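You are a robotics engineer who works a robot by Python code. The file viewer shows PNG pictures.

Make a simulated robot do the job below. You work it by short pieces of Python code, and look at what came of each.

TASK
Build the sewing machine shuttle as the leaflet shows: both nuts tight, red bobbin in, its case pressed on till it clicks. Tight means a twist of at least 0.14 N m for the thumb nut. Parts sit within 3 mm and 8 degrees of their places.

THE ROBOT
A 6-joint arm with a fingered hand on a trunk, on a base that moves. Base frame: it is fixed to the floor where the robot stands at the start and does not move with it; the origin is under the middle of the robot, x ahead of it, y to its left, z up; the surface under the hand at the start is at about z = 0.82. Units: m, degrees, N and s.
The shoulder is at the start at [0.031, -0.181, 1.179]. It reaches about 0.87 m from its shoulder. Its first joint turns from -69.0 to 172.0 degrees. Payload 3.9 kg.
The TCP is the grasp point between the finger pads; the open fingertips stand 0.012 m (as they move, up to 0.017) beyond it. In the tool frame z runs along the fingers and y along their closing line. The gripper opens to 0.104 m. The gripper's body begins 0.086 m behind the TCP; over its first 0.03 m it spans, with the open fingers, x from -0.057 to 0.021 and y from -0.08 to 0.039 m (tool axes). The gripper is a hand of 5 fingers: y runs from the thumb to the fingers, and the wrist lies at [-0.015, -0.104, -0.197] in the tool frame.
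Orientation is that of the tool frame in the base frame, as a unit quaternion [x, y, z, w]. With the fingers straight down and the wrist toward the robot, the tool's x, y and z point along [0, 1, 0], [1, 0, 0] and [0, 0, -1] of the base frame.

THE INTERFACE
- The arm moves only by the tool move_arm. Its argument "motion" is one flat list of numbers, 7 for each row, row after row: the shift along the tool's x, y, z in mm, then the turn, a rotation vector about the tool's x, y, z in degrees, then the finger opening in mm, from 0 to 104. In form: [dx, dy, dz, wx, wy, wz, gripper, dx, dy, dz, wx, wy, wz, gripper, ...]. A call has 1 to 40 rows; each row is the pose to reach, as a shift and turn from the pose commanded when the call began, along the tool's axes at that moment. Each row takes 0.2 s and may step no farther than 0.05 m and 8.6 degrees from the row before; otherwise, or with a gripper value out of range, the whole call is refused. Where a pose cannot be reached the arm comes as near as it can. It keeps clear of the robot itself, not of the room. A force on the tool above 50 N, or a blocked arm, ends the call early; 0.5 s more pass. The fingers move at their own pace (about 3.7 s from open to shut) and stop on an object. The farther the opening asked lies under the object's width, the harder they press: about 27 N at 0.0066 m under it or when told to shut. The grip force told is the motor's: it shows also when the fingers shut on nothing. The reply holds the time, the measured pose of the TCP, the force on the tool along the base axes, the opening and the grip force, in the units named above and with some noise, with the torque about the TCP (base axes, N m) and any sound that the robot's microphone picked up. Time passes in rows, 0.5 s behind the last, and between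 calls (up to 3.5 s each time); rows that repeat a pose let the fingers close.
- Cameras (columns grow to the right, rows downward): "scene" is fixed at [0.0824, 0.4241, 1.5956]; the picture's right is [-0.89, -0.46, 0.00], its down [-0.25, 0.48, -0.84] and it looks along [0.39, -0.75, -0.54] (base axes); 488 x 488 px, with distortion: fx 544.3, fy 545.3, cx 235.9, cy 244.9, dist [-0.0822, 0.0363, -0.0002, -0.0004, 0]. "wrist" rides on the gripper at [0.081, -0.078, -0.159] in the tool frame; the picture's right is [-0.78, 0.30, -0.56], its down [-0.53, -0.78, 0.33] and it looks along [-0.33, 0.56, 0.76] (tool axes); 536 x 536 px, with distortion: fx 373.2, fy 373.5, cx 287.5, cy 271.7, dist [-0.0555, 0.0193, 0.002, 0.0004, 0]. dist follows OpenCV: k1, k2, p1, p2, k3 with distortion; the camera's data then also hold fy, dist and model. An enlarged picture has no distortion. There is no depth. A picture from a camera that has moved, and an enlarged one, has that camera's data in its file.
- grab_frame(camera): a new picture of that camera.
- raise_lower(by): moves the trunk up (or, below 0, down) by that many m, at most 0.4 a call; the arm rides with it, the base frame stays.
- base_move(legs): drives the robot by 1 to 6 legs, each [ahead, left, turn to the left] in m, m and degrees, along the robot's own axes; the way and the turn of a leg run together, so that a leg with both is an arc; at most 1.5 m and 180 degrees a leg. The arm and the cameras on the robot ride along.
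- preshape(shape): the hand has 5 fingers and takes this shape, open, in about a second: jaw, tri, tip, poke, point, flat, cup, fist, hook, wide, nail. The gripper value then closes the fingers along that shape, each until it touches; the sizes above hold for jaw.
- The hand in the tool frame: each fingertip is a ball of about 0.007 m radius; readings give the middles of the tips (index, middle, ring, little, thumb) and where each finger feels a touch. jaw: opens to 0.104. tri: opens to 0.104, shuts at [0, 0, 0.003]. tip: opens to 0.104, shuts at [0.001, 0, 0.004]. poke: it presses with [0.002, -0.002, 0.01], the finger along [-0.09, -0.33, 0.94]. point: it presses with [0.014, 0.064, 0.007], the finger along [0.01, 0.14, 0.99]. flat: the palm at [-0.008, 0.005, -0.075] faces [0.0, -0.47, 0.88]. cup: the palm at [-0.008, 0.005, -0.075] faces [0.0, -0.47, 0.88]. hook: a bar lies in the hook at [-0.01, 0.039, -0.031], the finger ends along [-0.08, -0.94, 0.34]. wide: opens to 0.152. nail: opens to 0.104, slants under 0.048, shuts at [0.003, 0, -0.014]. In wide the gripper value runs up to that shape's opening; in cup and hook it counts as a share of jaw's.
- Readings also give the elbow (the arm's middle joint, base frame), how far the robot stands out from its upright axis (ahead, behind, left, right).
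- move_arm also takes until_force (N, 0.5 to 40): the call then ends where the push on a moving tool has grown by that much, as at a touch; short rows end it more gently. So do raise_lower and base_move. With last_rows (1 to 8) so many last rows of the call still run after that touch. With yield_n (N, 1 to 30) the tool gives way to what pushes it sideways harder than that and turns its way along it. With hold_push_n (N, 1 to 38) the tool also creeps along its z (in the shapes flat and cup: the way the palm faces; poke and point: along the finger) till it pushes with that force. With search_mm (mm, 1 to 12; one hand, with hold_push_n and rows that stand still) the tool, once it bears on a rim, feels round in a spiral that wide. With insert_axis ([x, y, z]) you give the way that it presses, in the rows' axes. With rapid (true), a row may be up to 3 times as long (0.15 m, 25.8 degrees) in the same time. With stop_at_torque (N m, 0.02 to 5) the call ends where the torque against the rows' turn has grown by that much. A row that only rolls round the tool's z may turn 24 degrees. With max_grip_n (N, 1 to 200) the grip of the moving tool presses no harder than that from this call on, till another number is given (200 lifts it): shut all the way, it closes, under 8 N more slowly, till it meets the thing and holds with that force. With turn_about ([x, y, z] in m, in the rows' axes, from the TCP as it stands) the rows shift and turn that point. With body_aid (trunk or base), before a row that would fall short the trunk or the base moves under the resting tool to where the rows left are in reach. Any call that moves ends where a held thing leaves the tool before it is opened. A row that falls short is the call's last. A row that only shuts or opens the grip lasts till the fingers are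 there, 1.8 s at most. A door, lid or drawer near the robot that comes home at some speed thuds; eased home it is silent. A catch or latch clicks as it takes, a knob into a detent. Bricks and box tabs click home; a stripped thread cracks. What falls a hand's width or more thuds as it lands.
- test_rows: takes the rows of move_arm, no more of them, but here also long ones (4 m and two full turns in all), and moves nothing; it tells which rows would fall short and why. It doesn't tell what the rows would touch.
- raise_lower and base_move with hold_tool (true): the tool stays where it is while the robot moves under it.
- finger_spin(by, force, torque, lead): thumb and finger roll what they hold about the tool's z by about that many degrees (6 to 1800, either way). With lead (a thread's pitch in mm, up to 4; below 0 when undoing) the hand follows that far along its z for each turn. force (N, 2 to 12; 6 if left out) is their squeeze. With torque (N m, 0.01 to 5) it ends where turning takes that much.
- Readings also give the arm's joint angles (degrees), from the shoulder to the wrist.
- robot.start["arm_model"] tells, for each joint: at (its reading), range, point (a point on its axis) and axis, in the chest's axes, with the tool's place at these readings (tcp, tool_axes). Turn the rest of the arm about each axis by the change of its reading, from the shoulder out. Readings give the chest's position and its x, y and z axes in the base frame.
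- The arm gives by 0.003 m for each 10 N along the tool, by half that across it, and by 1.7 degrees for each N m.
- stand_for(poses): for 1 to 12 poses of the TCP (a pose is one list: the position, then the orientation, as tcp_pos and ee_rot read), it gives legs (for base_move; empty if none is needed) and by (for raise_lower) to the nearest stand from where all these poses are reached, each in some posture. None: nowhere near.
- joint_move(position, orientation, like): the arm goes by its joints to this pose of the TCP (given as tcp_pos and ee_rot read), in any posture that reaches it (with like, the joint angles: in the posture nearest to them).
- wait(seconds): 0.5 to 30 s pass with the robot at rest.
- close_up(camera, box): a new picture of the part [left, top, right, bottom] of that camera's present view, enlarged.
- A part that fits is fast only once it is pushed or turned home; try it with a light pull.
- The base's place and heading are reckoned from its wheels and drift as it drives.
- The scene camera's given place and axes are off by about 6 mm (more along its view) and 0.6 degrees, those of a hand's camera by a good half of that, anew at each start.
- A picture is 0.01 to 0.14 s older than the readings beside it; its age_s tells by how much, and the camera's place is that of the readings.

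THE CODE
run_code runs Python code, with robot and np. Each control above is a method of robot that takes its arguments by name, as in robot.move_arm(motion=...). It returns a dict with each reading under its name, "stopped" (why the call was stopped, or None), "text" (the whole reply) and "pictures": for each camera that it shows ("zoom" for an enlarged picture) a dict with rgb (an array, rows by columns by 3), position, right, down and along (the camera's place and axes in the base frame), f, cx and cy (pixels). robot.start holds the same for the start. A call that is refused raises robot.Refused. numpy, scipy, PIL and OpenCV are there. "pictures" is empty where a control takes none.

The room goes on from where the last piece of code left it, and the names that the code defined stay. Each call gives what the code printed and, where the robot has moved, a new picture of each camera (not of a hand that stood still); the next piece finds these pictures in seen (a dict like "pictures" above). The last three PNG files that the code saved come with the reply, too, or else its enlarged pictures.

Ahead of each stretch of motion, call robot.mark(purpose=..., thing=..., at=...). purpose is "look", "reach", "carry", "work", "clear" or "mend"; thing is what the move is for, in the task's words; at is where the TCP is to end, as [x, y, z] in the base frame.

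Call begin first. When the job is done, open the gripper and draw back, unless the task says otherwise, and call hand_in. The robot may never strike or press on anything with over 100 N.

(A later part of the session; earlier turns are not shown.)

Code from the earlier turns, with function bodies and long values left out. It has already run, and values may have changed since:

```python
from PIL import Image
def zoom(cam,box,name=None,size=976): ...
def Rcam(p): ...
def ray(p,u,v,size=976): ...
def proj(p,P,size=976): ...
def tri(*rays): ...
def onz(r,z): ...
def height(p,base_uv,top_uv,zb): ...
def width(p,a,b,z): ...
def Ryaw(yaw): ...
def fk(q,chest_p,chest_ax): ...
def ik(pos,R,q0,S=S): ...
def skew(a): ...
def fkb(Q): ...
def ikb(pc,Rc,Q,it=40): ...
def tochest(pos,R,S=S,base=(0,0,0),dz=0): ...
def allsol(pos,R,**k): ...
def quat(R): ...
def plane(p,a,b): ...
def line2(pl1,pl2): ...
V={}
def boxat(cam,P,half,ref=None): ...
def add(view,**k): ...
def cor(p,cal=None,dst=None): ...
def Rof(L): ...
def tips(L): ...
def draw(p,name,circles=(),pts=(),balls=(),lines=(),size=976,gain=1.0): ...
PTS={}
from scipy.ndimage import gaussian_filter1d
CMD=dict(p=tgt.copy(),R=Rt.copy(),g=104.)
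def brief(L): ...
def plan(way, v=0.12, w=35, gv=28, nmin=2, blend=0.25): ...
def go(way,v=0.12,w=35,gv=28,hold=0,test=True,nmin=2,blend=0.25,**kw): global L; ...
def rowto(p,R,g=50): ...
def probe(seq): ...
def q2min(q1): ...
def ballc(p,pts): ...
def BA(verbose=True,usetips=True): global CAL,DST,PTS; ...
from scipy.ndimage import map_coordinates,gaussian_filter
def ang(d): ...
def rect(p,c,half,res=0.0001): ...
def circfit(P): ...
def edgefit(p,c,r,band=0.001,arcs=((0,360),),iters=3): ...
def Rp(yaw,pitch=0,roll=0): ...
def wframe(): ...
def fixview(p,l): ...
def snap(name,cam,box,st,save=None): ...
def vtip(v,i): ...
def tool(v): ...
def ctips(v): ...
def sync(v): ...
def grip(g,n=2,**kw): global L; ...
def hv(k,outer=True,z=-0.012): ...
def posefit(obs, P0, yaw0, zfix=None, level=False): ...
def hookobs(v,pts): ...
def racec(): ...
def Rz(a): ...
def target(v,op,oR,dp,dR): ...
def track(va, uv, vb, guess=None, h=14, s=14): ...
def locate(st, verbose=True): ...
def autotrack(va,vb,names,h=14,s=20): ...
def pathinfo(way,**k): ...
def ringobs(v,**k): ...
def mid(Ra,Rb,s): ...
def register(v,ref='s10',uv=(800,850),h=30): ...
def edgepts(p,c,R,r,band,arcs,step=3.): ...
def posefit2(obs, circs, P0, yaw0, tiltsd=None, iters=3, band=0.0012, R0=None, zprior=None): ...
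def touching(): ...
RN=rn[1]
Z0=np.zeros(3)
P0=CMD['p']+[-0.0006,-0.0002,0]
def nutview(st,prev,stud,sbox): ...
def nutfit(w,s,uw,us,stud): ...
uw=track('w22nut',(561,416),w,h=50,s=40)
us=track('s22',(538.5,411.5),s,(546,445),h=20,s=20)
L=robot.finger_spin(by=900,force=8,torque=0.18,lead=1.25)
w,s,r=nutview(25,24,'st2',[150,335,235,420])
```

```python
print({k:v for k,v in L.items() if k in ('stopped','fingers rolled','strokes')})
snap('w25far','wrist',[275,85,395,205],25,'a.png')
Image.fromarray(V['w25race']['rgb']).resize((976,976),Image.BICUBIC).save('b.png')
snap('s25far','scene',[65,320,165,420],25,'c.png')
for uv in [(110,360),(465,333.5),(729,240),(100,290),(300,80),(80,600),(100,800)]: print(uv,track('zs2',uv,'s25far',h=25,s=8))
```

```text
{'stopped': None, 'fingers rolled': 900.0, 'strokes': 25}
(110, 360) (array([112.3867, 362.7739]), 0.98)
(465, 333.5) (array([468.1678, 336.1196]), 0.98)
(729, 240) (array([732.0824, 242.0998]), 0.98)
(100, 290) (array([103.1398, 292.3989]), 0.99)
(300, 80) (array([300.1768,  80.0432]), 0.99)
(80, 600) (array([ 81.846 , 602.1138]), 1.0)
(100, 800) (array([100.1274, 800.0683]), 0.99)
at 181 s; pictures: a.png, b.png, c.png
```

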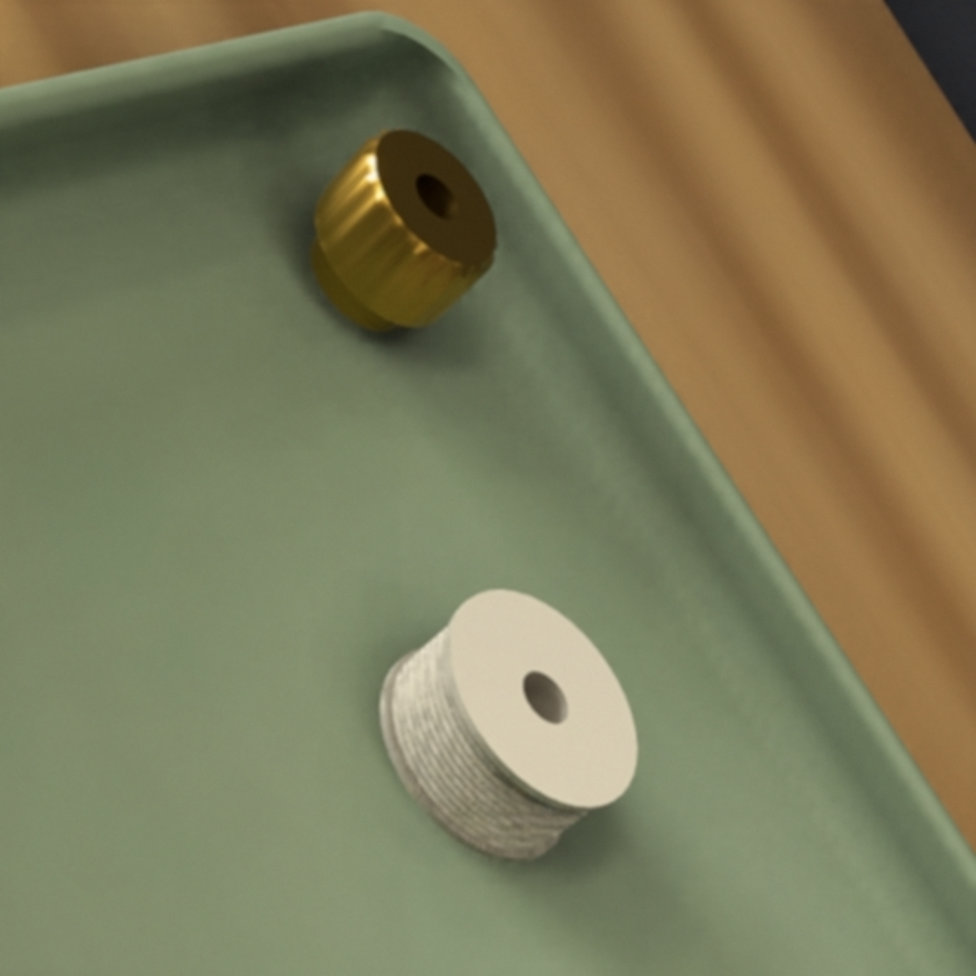

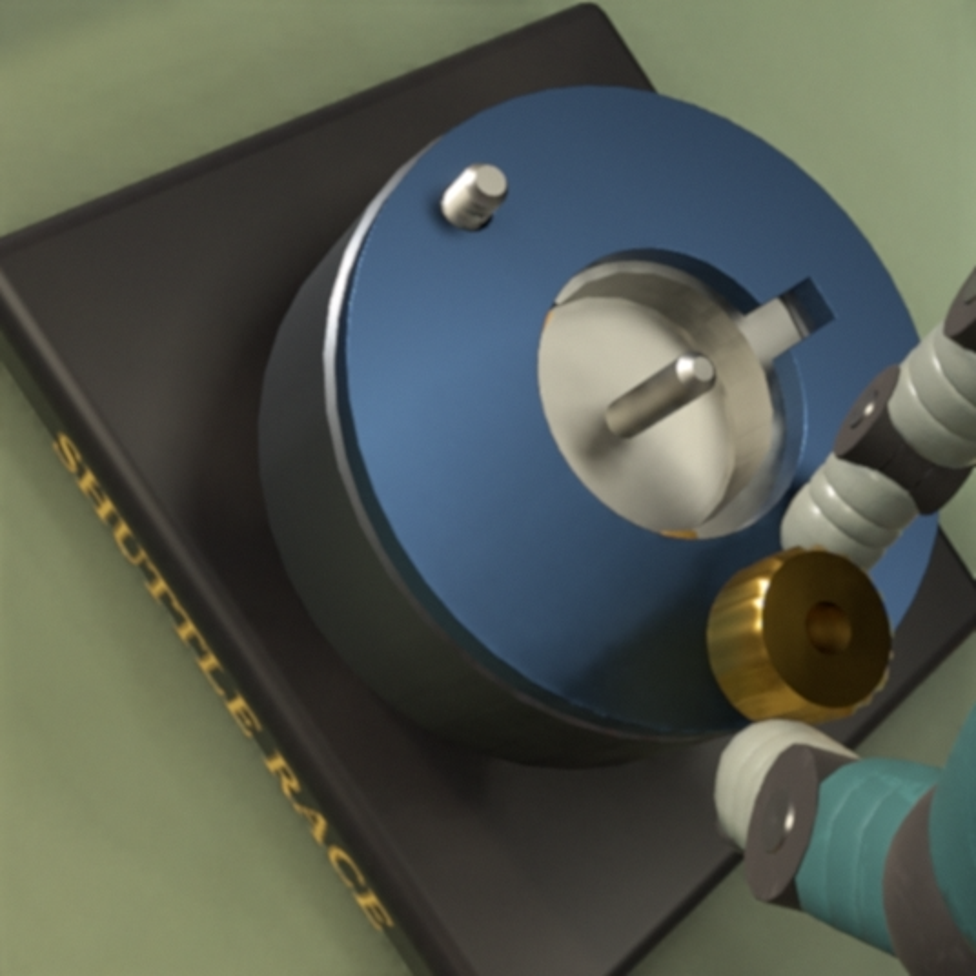

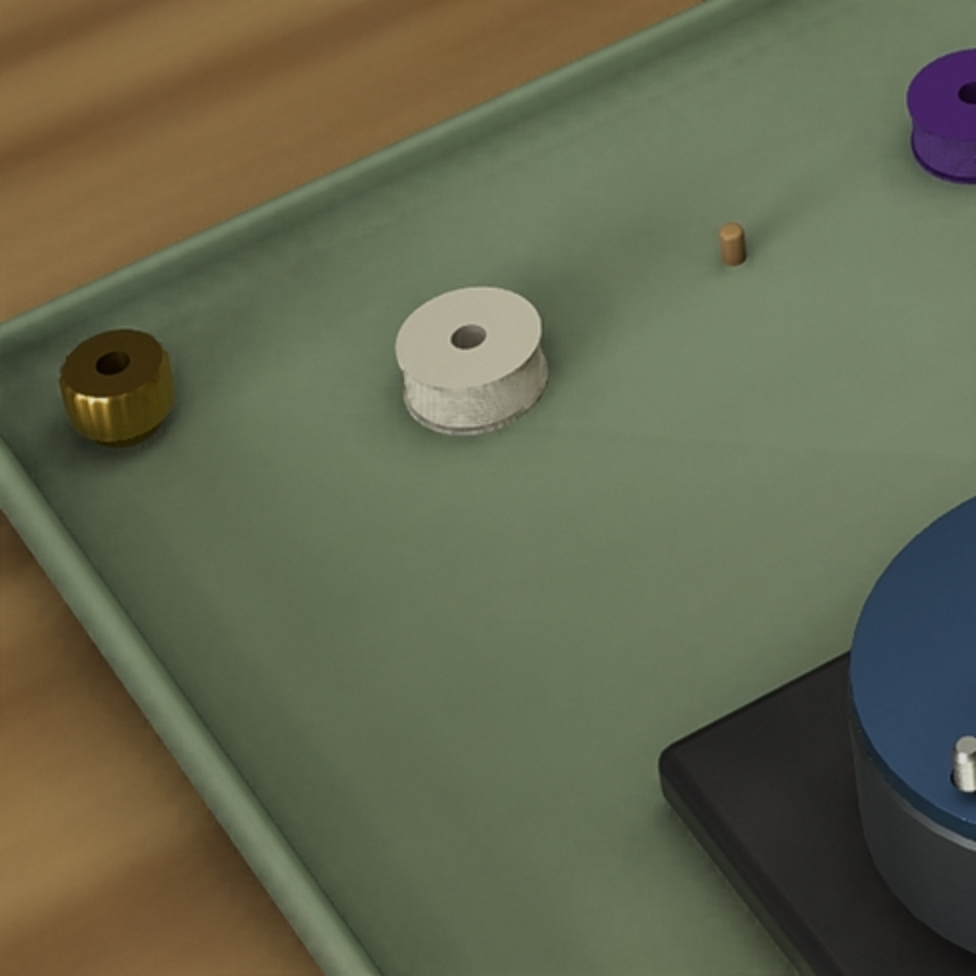

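```python
TSH=np.array([2.9,2.5])/9.76   # tray shift in full scene pixels
def regtray(v):
    p=V[v]
    if 'c0' not in p: p['c0']=(p['cx'],p['cy'])
    k=p['f']/544.3;p['cx']=p['c0'][0]+TSH[0]*k;p['cy']=p['c0'][1]+TSH[1]*k
regtray('s25')
add('w25far',nutA=(437,195.5),white=(545.5,697.5))
add('w25race',st1b=(490,181),hpinb=(701,367),rnlob=(808,275),rnrob=(835,317));add('s25',st1b=(171.5,711.5),hpinb=(322,563),rnlob=(206,481),rnrob=(246,462))
add('w25nut',n2b=(584,398));add('s25',n2b=(557,466))
BA(['st1','st2','st1b','hpin','hpinb','rnlo','rnlob','rnro','rnrob','n2b'])
t,R=tool('w25nut');print(t,(PTS['n2b']-t)@R*1000)
```

```text
scene [ 5.35  4.53  9.35 -0.06  0.41  0.29] [2.2  1.95 2.86 0.1  0.13 0.11]
wrist [-2.22 -4.93 -2.47 -0.32 -0.1   0.14] [0.4  0.49 0.98 0.12 0.1  0.12]
{1: [-0.5, 0.61, 0.57, -0.06, -0.02, -0.02], 2: [0.3, 0.05, -0.98, -0.03, -0.03, -0.0], 3: [0.48, -0.67, 0.63, -0.01, 0.0, 0.0], 4: [-0.2, 0.68, -0.05, 0.0, 0.01, 0.01], 6: [-0.19, 0.31, 0.34, 0.03, 0.04, -0.04], 7: [-0.64, -0.38, 0.15, -0.01, 0.03, 0.01], 10: [0.02, -0.72, -0.01, -0.01, -0.01, 0.0], 11: [-0.05, 0.74, -0.75, 0.06, 0.02, -0.01], 12: [-0.81, 0.39, -0.49, 0.03, 0.03, -0.01], 13: [0.51, 0.25, 0.16, 0.0, -0.02, 0.01], 14: [0.83, 0.36, 0.31, 0.03, -0.02, -0.05], 15: [-0.48, -0.89, -0.28, -0.02, 0.03, -0.02], 17: [-0.4, -0.11, -0.18, 0.01, 0.02, -0.0], 18: [0.58, -0.14, -0.18, 0.0, -0.02, 0.03], 19: [-0.04, -0.02, -0.14, 0.02, 0.02, -0.01], 20: [0.5, -0.32, 0.69, -0.02, -0.03, -0.01], 22: [0.55, 0.03, -0.56, 0.01, -0.0, 0.02], 23: [-0.03, 0.51, 0.12, 0.01, -0.01, 0.01], 24: [-0.29, -0.65, 0.12, -0.03, 0.01, -0.01], 25: [-0.21, 0.22, 0.21, 0.0, -0.01, 0.03]}
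hpin [ 0.4722 -0.1247  0.8815] [0.4 0.4 0.6]
hpinb [ 0.4696 -0.1234  0.883 ] [0.7 0.7 1.1]
n2b [ 0.4435 -0.1499  0.8914] [0.9 1.2 1.7]
rnlo [ 0.5008 -0.1344  0.8751] [0.4 0.4 0.7]
rnlob [ 0.4982 -0.1344  0.8766] [0.7 0.7 1. ]
rnro [ 0.4978 -0.1412  0.875 ] [0.4 0.4 0.7]
rnrob [ 0.4953 -0.1411  0.876 ] [0.7 0.7 1.1]
st1 [ 0.4748 -0.0882  0.8837] [0.4 0.5 0.6]
st1b [ 0.473  -0.0875  0.8844] [0.6 0.6 0.9]
st2 [ 0.4456 -0.1508  0.8835] [0.4 0.5 0.7]
rms 0.54 [('zs1', 'd1o', [-3.6, -0.3])] tips [[-8.0, -1.0], [2.0, 1.0], [3.0, 6.0], [2.0, 1.0], [-1.0, -7.0]]
[ 0.4411 -0.1509  0.8868] [ 0.9148  2.4992 -4.5727]
at 181 s; pictures: none, as the robot has not moved
```

```python
ZN=0.8904
n2=onz(ray(cor(V['w25nut']),584,398),PTS['n2b'][2])
sync('w25nut');CMD['g']=25
Rg=Ryaw(28);Pg=n2-Rg@np.array([0.0,0.0008,-0.0022])
robot.mark(purpose='work',thing='thumb nut',at=Pg.tolist())
go([(CMD['p']+[0,0,0.002],None,29,0.01),(Pg,Rg,29)])
grip(0,3,max_grip_n=12)
snap('w26nut','wrist',[235,298,335,398],26,'a.png');snap('s26','scene',[150,335,235,420],26,'b.png');regtray('s26')
```

```text
tcp [0.4435, -0.1517, 0.8901] yaw 27.9 tilt [ 0.3 -0. ] | cmd [ 0.4428 -0.1503  0.8892] | tips [0.0005, 0.0214, 0.0033] [-0.0011, -0.0231, 0.0029]
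    t: 183.3 | wrist_force: [-0.8, 0.6, -0.2] | torque: [0.01, -0.02, -0.01] | grip_width: 0.0313 | gripper_force: 0.1 | joint angles: [-5.9, 33.7, 0.0, 116.7, 42.9, -69.7, -13.1] | joints allow a turn about the tool's z of: [70.0, -70.0]
tcp [0.443, -0.1512, 0.8887] yaw 27.7 tilt [0.2 0. ] | cmd [ 0.4428 -0.1503  0.8892] | tips [0.0002, 0.0172, 0.0042] [0.0, -0.0157, 0.0017]
    t: 185.2 | wrist_force: [1.3, -2.1, 0.6] | mean force: [0.52, -0.63, 0.03] | torque: [-0.01, -0.04, 0.01] | grip_width: 0.0189 | gripper_force: 10.8 | touch: [[0.0001, 0.0115, 0.0039], -, -, -, [0.0009, -0.0098, 0.0023]] | joint angles: [-5.9, 33.6, 0.0, 116.6, 42.9, -69.6, -13.0] | joints allow a turn about the tool's z of: [70.0, -70.0]
at 185 s; pictures: scene, wrist, a.png, b.png
```

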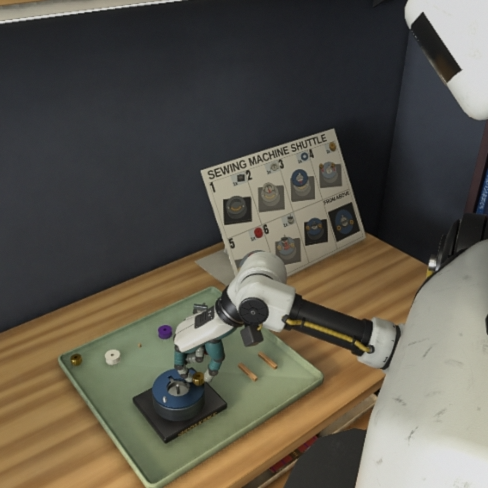

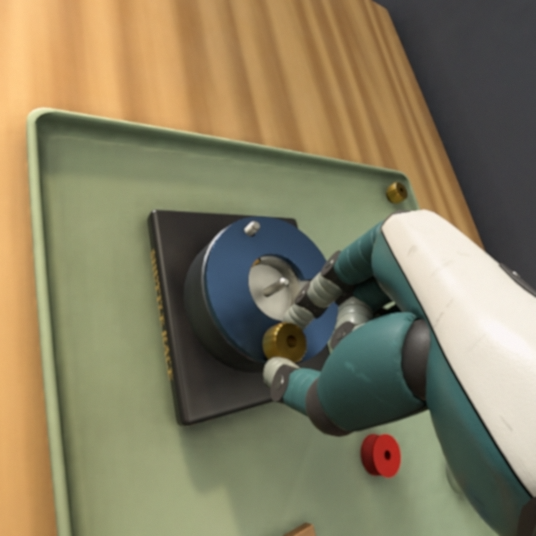

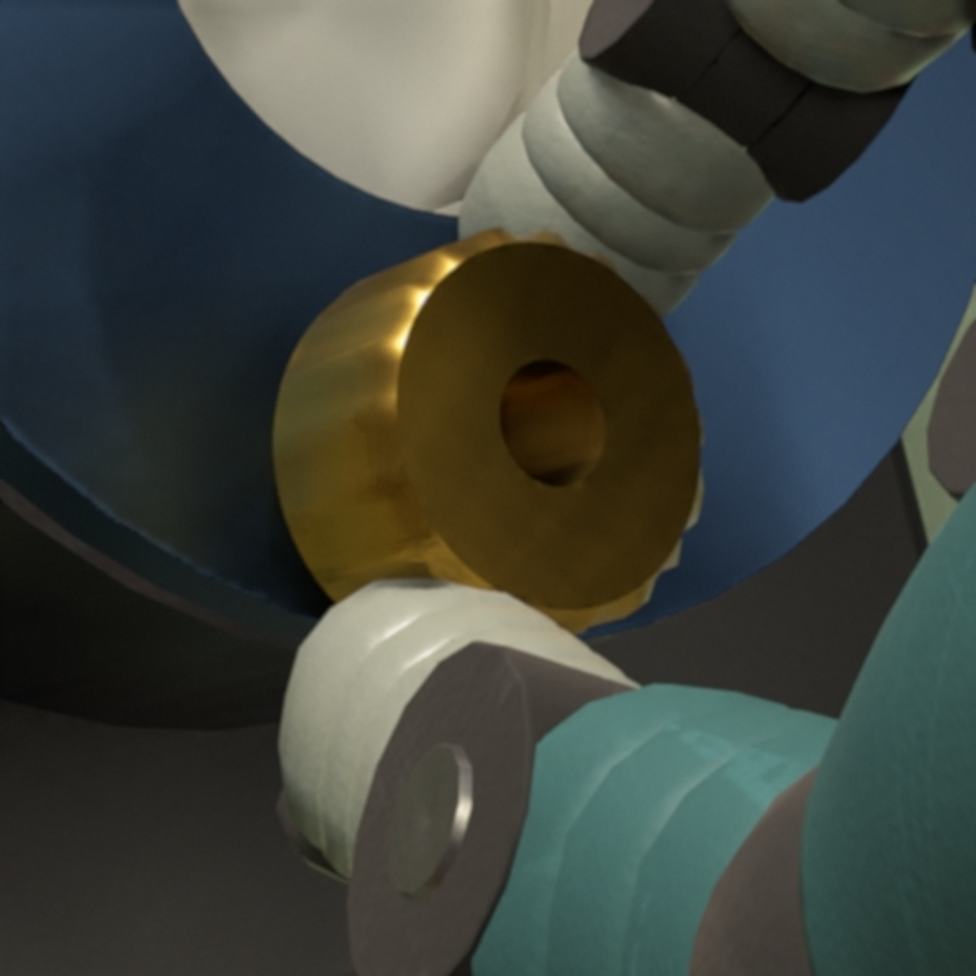

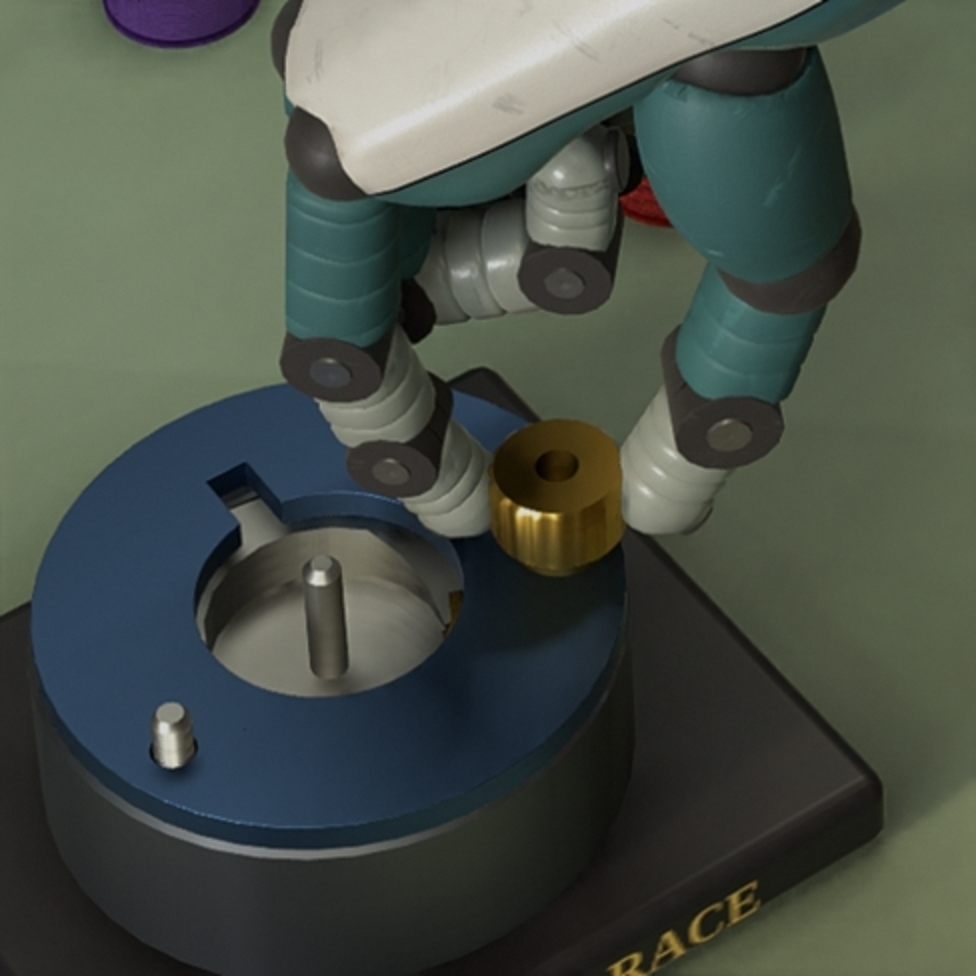

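```python
def twist(deg,step=3,about=(0.0005,0.001,0),hold=1,**kw):
    global L
    n=int(np.ceil(abs(deg)/step));rows=[[0,0,0,0,0,deg*min(i,n)/n,CMD['g']] for i in range(1,n+1+hold)]
    L=robot.move_arm(motion=np.ravel(rows).tolist(),turn_about=list(about),**kw)
    CMD['p']=np.array(L['tcp_pos']);CMD['R']=Rof(L);brief(L)
twist(24,stop_at_torque=0.18)
snap('w27nut','wrist',[235,298,335,398],27,'a.png');snap('s27','scene',[150,335,235,420],27,'b.png');regtray('s27')
```

```text
tcp [0.4426, -0.1509, 0.8884] yaw 4.1 tilt [-0.1 -0.1] | cmd [ 0.4426 -0.1509  0.8884] | tips [0.0009, 0.0153, 0.0042] [-0.0023, -0.0149, 0.0021]
    t: 187.4 | wrist_force: [-1.3, -0.2, -0.2] | torque: [-0.02, 0.0, 0.14] | grip_width: 0.0168 | gripper_force: 12.2 | touch: [[0.0001, 0.0103, 0.0037], -, -, -, [-0.0007, -0.0098, 0.0023]] | joint angles: [-6.6, 22.2, 0.0, 119.1, 18.7, -73.3, 7.1] | joints allow a turn about the tool's z of: [50.0, -100.0]
at 187 s; pictures: scene, wrist, a.png, b.png
```

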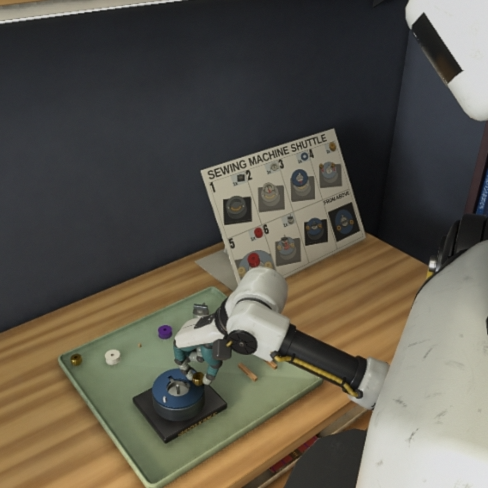

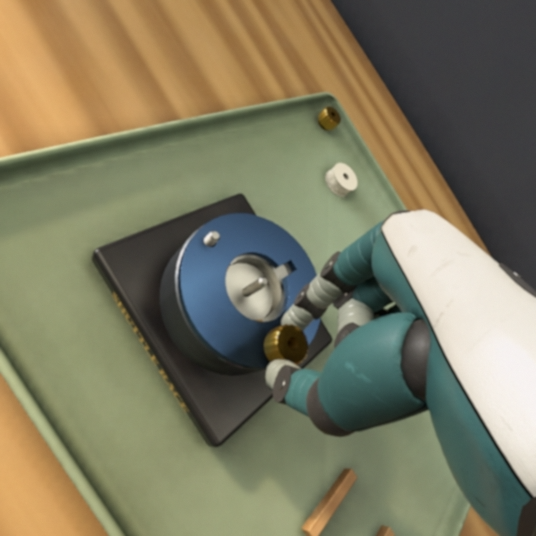

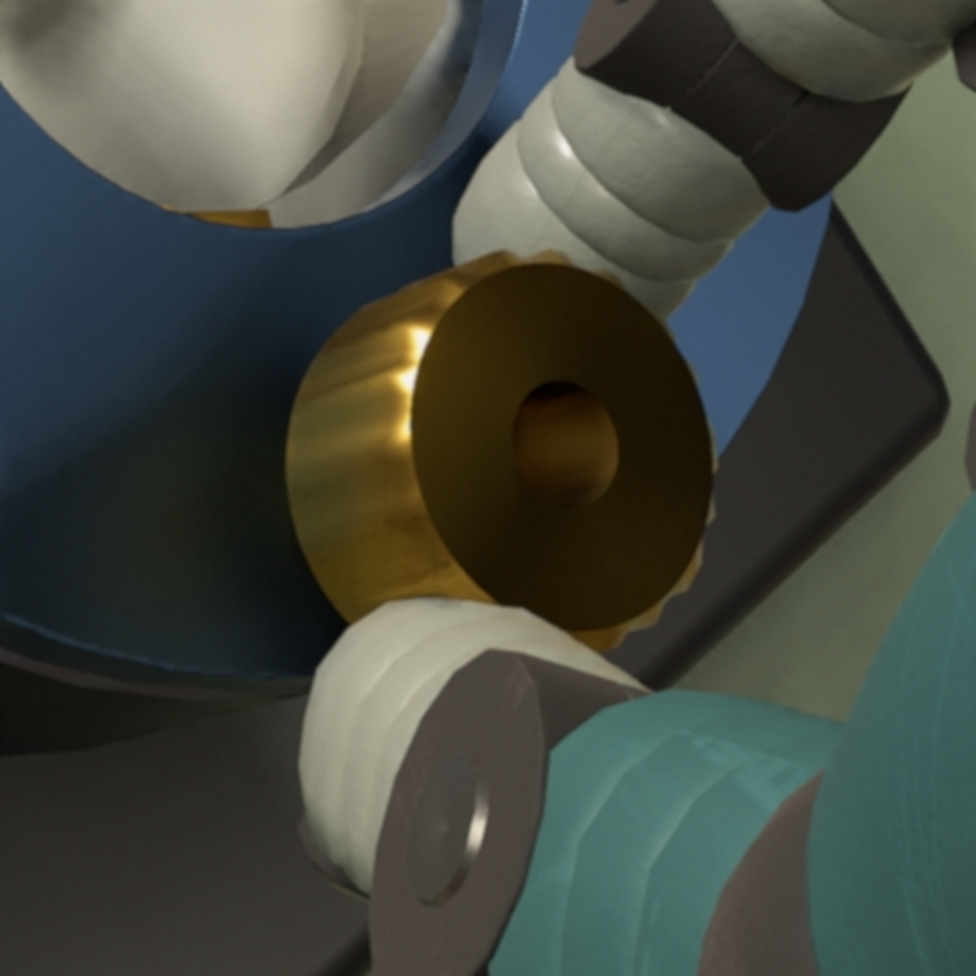

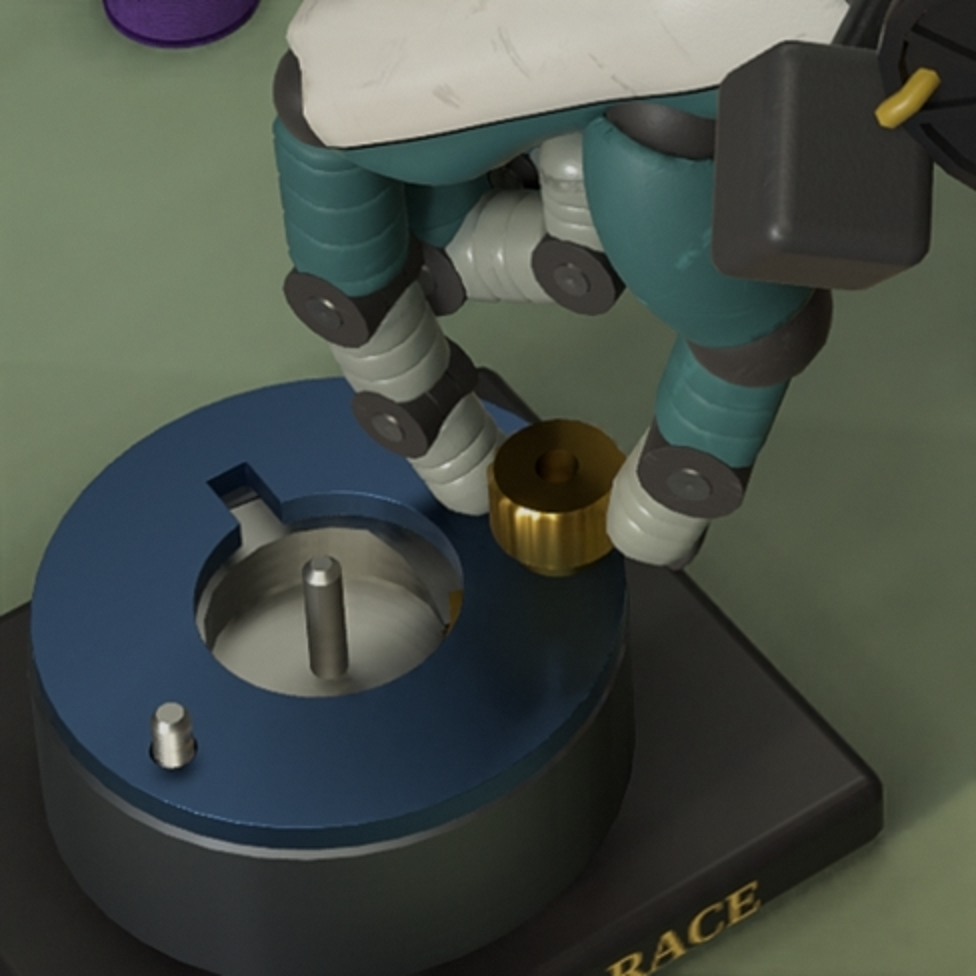

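```python
def teeth(v,uv):
    p=V[v];c=onz(ray(cor(p),*uv),ZN);c,r,*_=edgefit(p,c,RN,0.0005)
    th=np.radians(np.arange(0,360,1.));X=c+np.c_[np.cos(th),np.sin(th),0*th]*r*1.045-[0,0,0.0006]
    u=proj(cor(p),X,None);I=map_coordinates(p['rgb'].astype(float)[:,:,0],[u[:,1],u[:,0]],order=1);I=np.log(I+5);I-=gaussian_filter1d(I,8,mode='wrap')
    F=np.fft.rfft(I);k=10+np.abs(F[10:40]).argmax();return k,round(-np.degrees(np.angle(F[k]))/k,1),round(abs(F[k]),1)
print(teeth('w25nut',(584,398)),teeth('w26nut',(553,423)),teeth('w27nut',(566,443)))
grip(0,2,max_grip_n=19)
twist(10,step=2,hold=2,stop_at_torque=0.1)
snap('w28nut','wrist',[235,298,335,398],28,'a.png');snap('s28','scene',[150,335,235,420],28,'b.png');regtray('s28')
u=track('w27nut',(566,443),'w28nut',h=50,s=40);print(u,teeth('w28nut',u[0]))
```

```text
(np.int64(22), np.float64(4.6), np.float64(15.0)) (np.int64(21), np.float64(1.7), np.float64(11.8)) (np.int64(24), np.float64(-3.1), np.float64(12.7))
tcp [0.4421, -0.1523, 0.8893] yaw 4.1 tilt [ 0.  -0.2] | cmd [ 0.4426 -0.1509  0.8884] | tips [0.0009, 0.0149, 0.0043] [-0.0008, -0.0136, 0.0019]
    t: 188.3 | wrist_force: [-1.3, -1.4, 0.4] | mean force: [0.12, -0.61, -0.27] | torque: [0.03, -0.03, 0.13] | grip_width: 0.0158 | gripper_force: 19.4 | touch: [[0.0003, 0.0107, 0.0036], -, -, -, [0.0003, -0.0098, 0.0021]] | joint angles: [-6.8, 22.5, 0.0, 119.2, 19.0, -73.1, 7.2] | joints allow a turn about the tool's z of: [50.0, -100.0]
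tcp [0.4424, -0.1507, 0.8892] yaw -5.5 tilt [ 0.2 -0. ] | cmd [ 0.4424 -0.1507  0.8892] | tips [0.0027, 0.0157, 0.0037] [-0.0005, -0.0142, 0.0032]
    t: 191.0 | wrist_force: [-1.1, -2.7, 0.0] | mean force: [-1.3, -1.92, -0.02] | torque: [0.02, -0.03, 0.16] | grip_width: 0.0157 | gripper_force: 18.9 | touch: [[0.0001, 0.012, 0.0045], -, -, -, [0.0009, -0.0093, 0.0022]] | joint angles: [-6.2, 17.3, 0.0, 119.0, 9.3, -75.2, 14.0] | joints allow a turn about the tool's z of: [40.0, -110.0]
(array([552.2494, 432.5625]), 0.91) (np.int64(20), np.float64(7.3), np.float64(14.5))
at 191 s; pictures: scene, wrist, a.png, b.png
```

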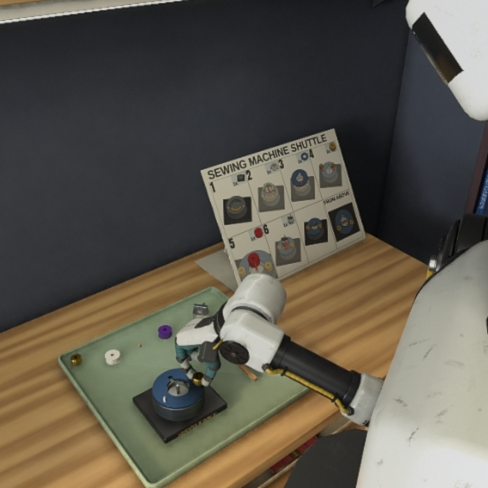

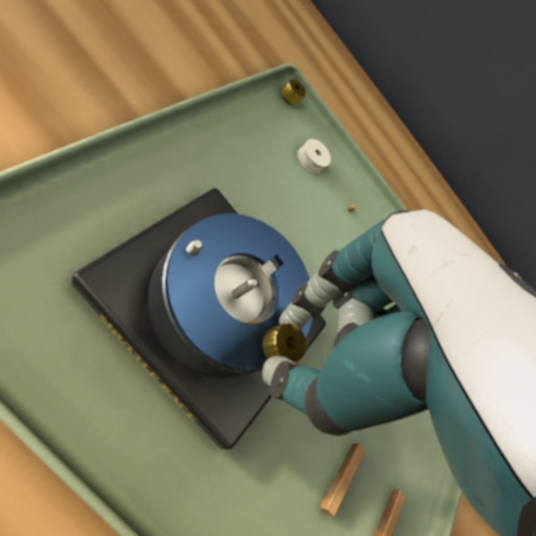

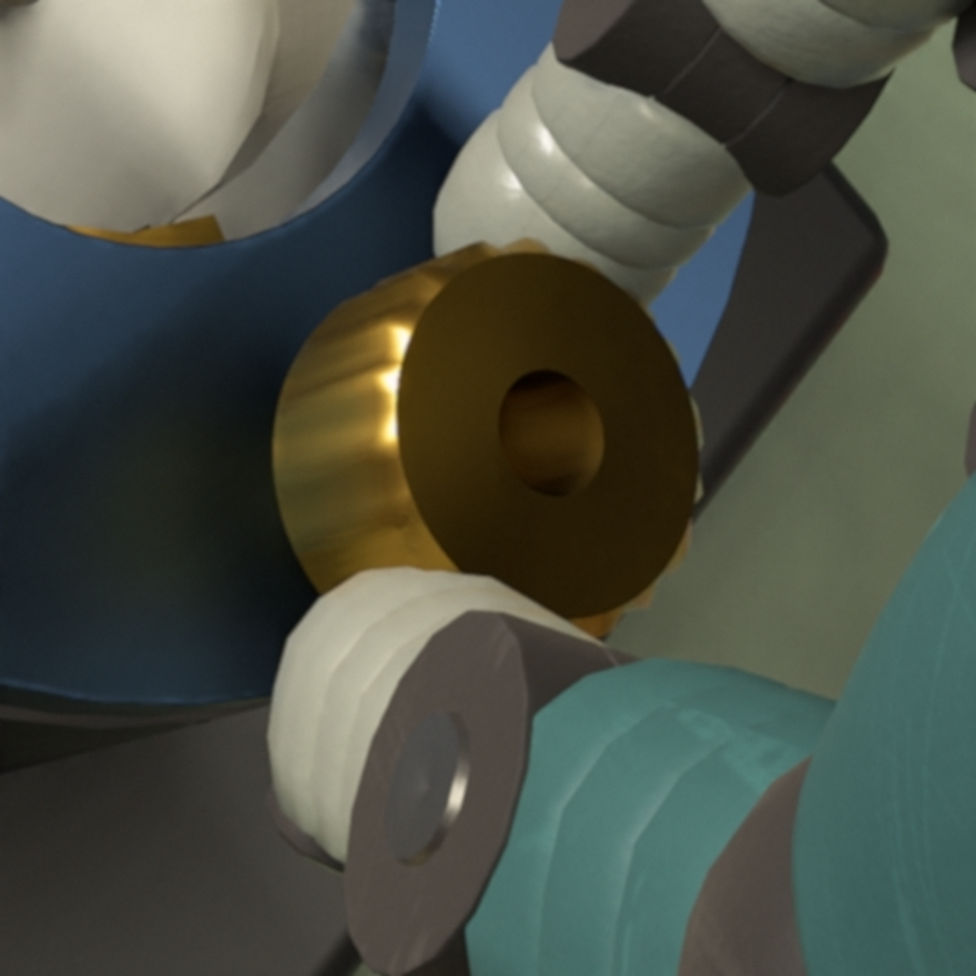

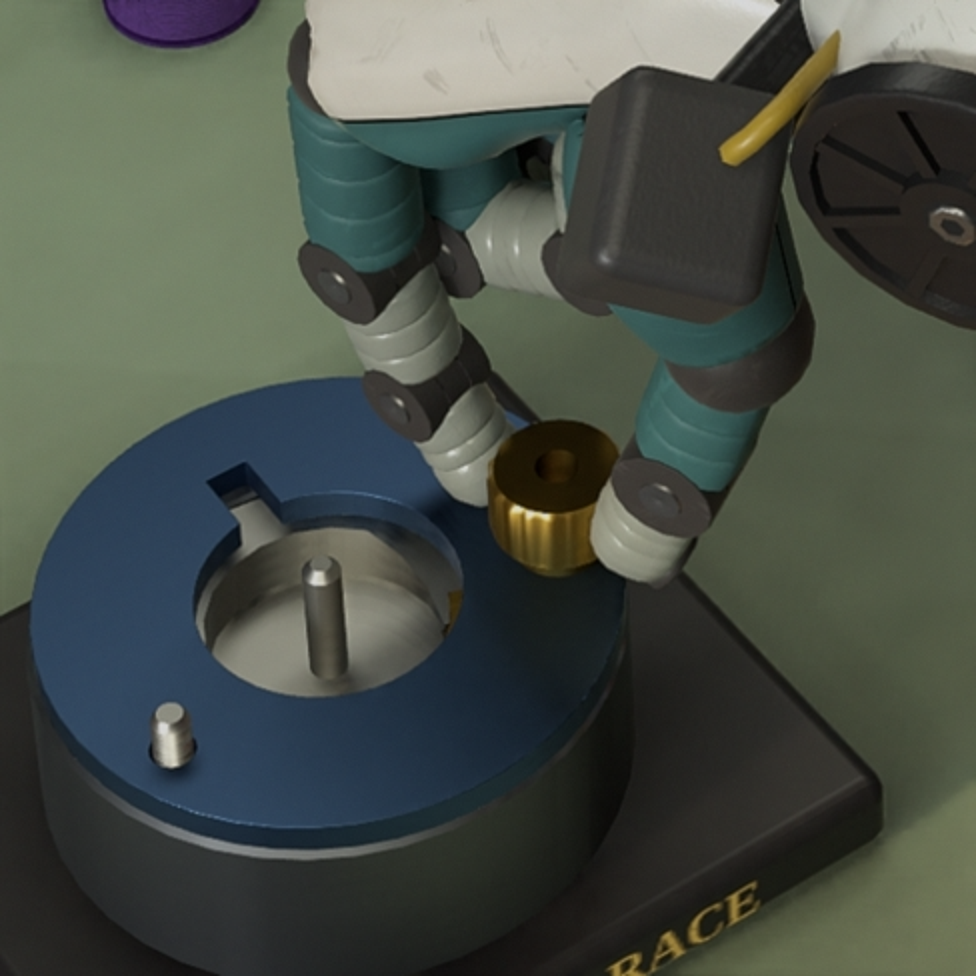

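```python
twist(20,step=2,hold=1,stop_at_torque=0.07)
tq=[L['torque'][2]]
for i in range(2):
    L=robot.wait(seconds=0.5);tq.append(L['torque'][2])
print(tq)
snap('w29nut','wrist',[235,298,335,398],29,'a.png');snap('s29','scene',[150,335,235,420],29,'b.png');regtray('s29')
```

```text
tcp [0.4413, -0.1479, 0.8898] yaw -25.6 tilt [0.2 0.3] | cmd [ 0.4413 -0.1479  0.8898] | tips [0.0104, 0.0083, 0.0025] [0.0088, -0.0097, 0.0015]
    t: 194.1 | wrist_force: [-1.2, 10.4, 0.0] | torque: [0.0, 0.0, 0.06] | grip_width: 0.0138 | gripper_force: 9.9 | touch: [[0.0065, 0.0059, 0.004], -, -, -, [0.0063, -0.0059, 0.0018]] | joint angles: [-3.5, 6.9, 0.0, 116.3, -9.8, -79.2, 27.3] | joints allow a turn about the tool's z of: [20.0, -130.0]
[0.06, 0.03, 0.05]
at 195 s; pictures: scene, wrist, a.png, b.png
```

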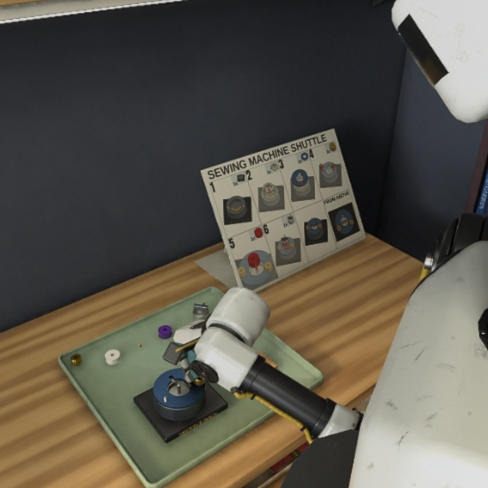

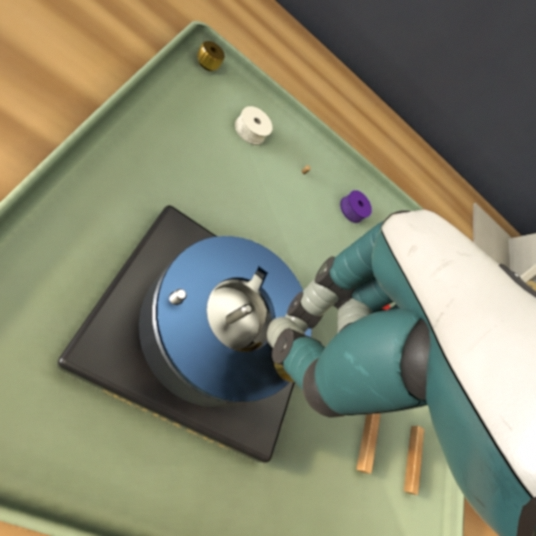

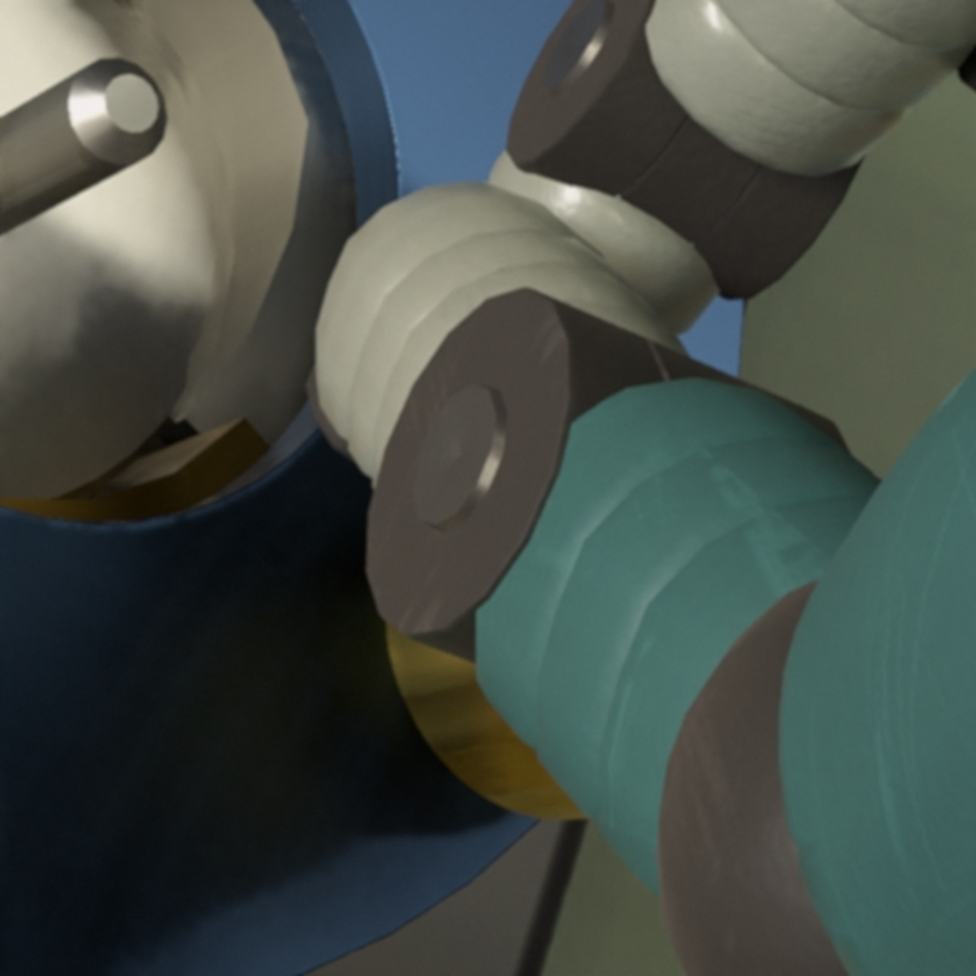

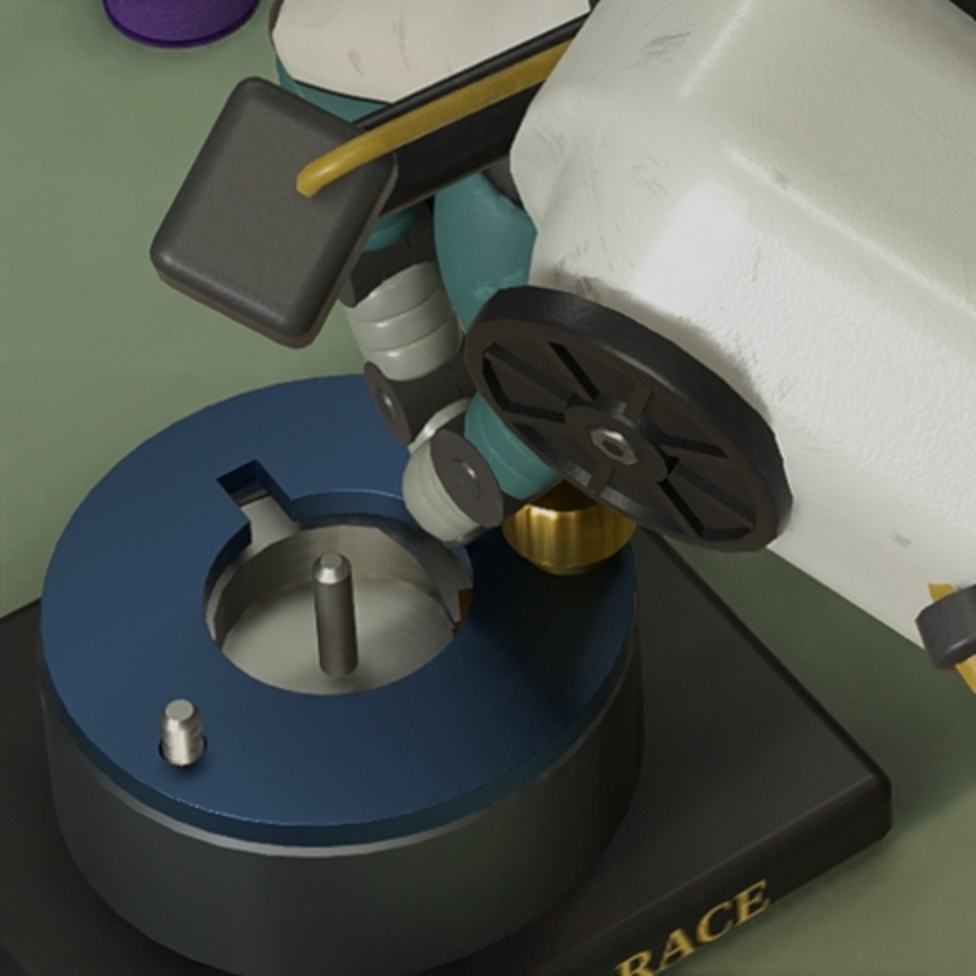

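```python
sync('w29nut');P0=CMD['p'].copy()
robot.mark(purpose='clear',thing='thumb nut',at=(P0+[0,0,.022]).tolist())
grip(32,2,max_grip_n=6)
if 'touch' not in L or True:
    go([(P0+[0,0,0.022],None,32,0.04)])
    sync_p=np.array(L['tcp_pos']);CMD['p']=sync_p;CMD['R']=Rof(L)
    NA=PTS['nutA'].copy()
    robot.mark(purpose='reach',thing='second thumb nut',at=(NA-[0,0,0.0025]).tolist())
    if go([(np.array([0.60,-0.135,0.91]),-14,34),(NA+[0,0,0.025],-8,34)],v=0.14):
        snap('w30nut','wrist',[190,270,350,430],30,'a.png')
        snap('s30','scene',[140,345,225,430],30,'b.png');regtray('s30')
        snap('s30far','scene',[40,300,140,400],30,'c.png');regtray('s30far')
```

```text
tcp [0.4515, -0.1433, 0.8898] yaw -25.5 tilt [0.7 0.8] | cmd [ 0.4489 -0.1455  0.8882] | tips [-0.0021, 0.0326, 0.0067] [-0.0003, -0.0243, 0.0025]
    t: 198.4 | wrist_force: [0.4, -0.7, 0.0] | mean force: [0.04, -0.07, 0.0] | torque: [-0.01, -0.01, -0.02] | grip_width: 0.015 | gripper_force: 0.1 | joint angles: [-2.5, 6.1, 0.0, 115.4, -9.8, -78.8, 27.1] | joints allow a turn about the tool's z of: [10.0, -130.0]
tcp [0.4443, -0.1497, 0.9101] yaw -26.0 tilt [ 0.1 -0.1] | cmd [ 0.4489 -0.1455  0.9102] | tips [-0.0021, 0.0326, 0.0067] [-0.0003, -0.0243, 0.0025]
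    t: 200.1 | wrist_force: [1.0, -0.3, 0.1] | torque: [-0.01, -0.01, 0.02] | grip_width: 0.0146 | gripper_force: 0.0 | joint angles: [-2.0, 7.0, 0.0, 118.9, -9.9, -83.4, 26.7] | joints allow a turn about the tool's z of: [30.0, -130.0]
tcp [0.7038, -0.1221, 0.8701] yaw -7.9 tilt [ 0.2 -0. ] | cmd [ 0.7039 -0.1215  0.869 ] | tips [-0.0021, 0.0326, 0.0067] [-0.0005, -0.0246, 0.0026]
    t: 203.3 | wrist_force: [0.5, 0.2, 0.3] | torque: [0.01, -0.01, 0.04] | grip_width: 0.0661 | gripper_force: 0.2 | joint angles: [44.0, 3.0, 0.0, 46.0, -2.3, -52.9, 7.5] | joints allow a turn about the tool's z of: [50.0, -30.0]
at 205 s; pictures: scene, wrist, a.png, b.png, c.png
```

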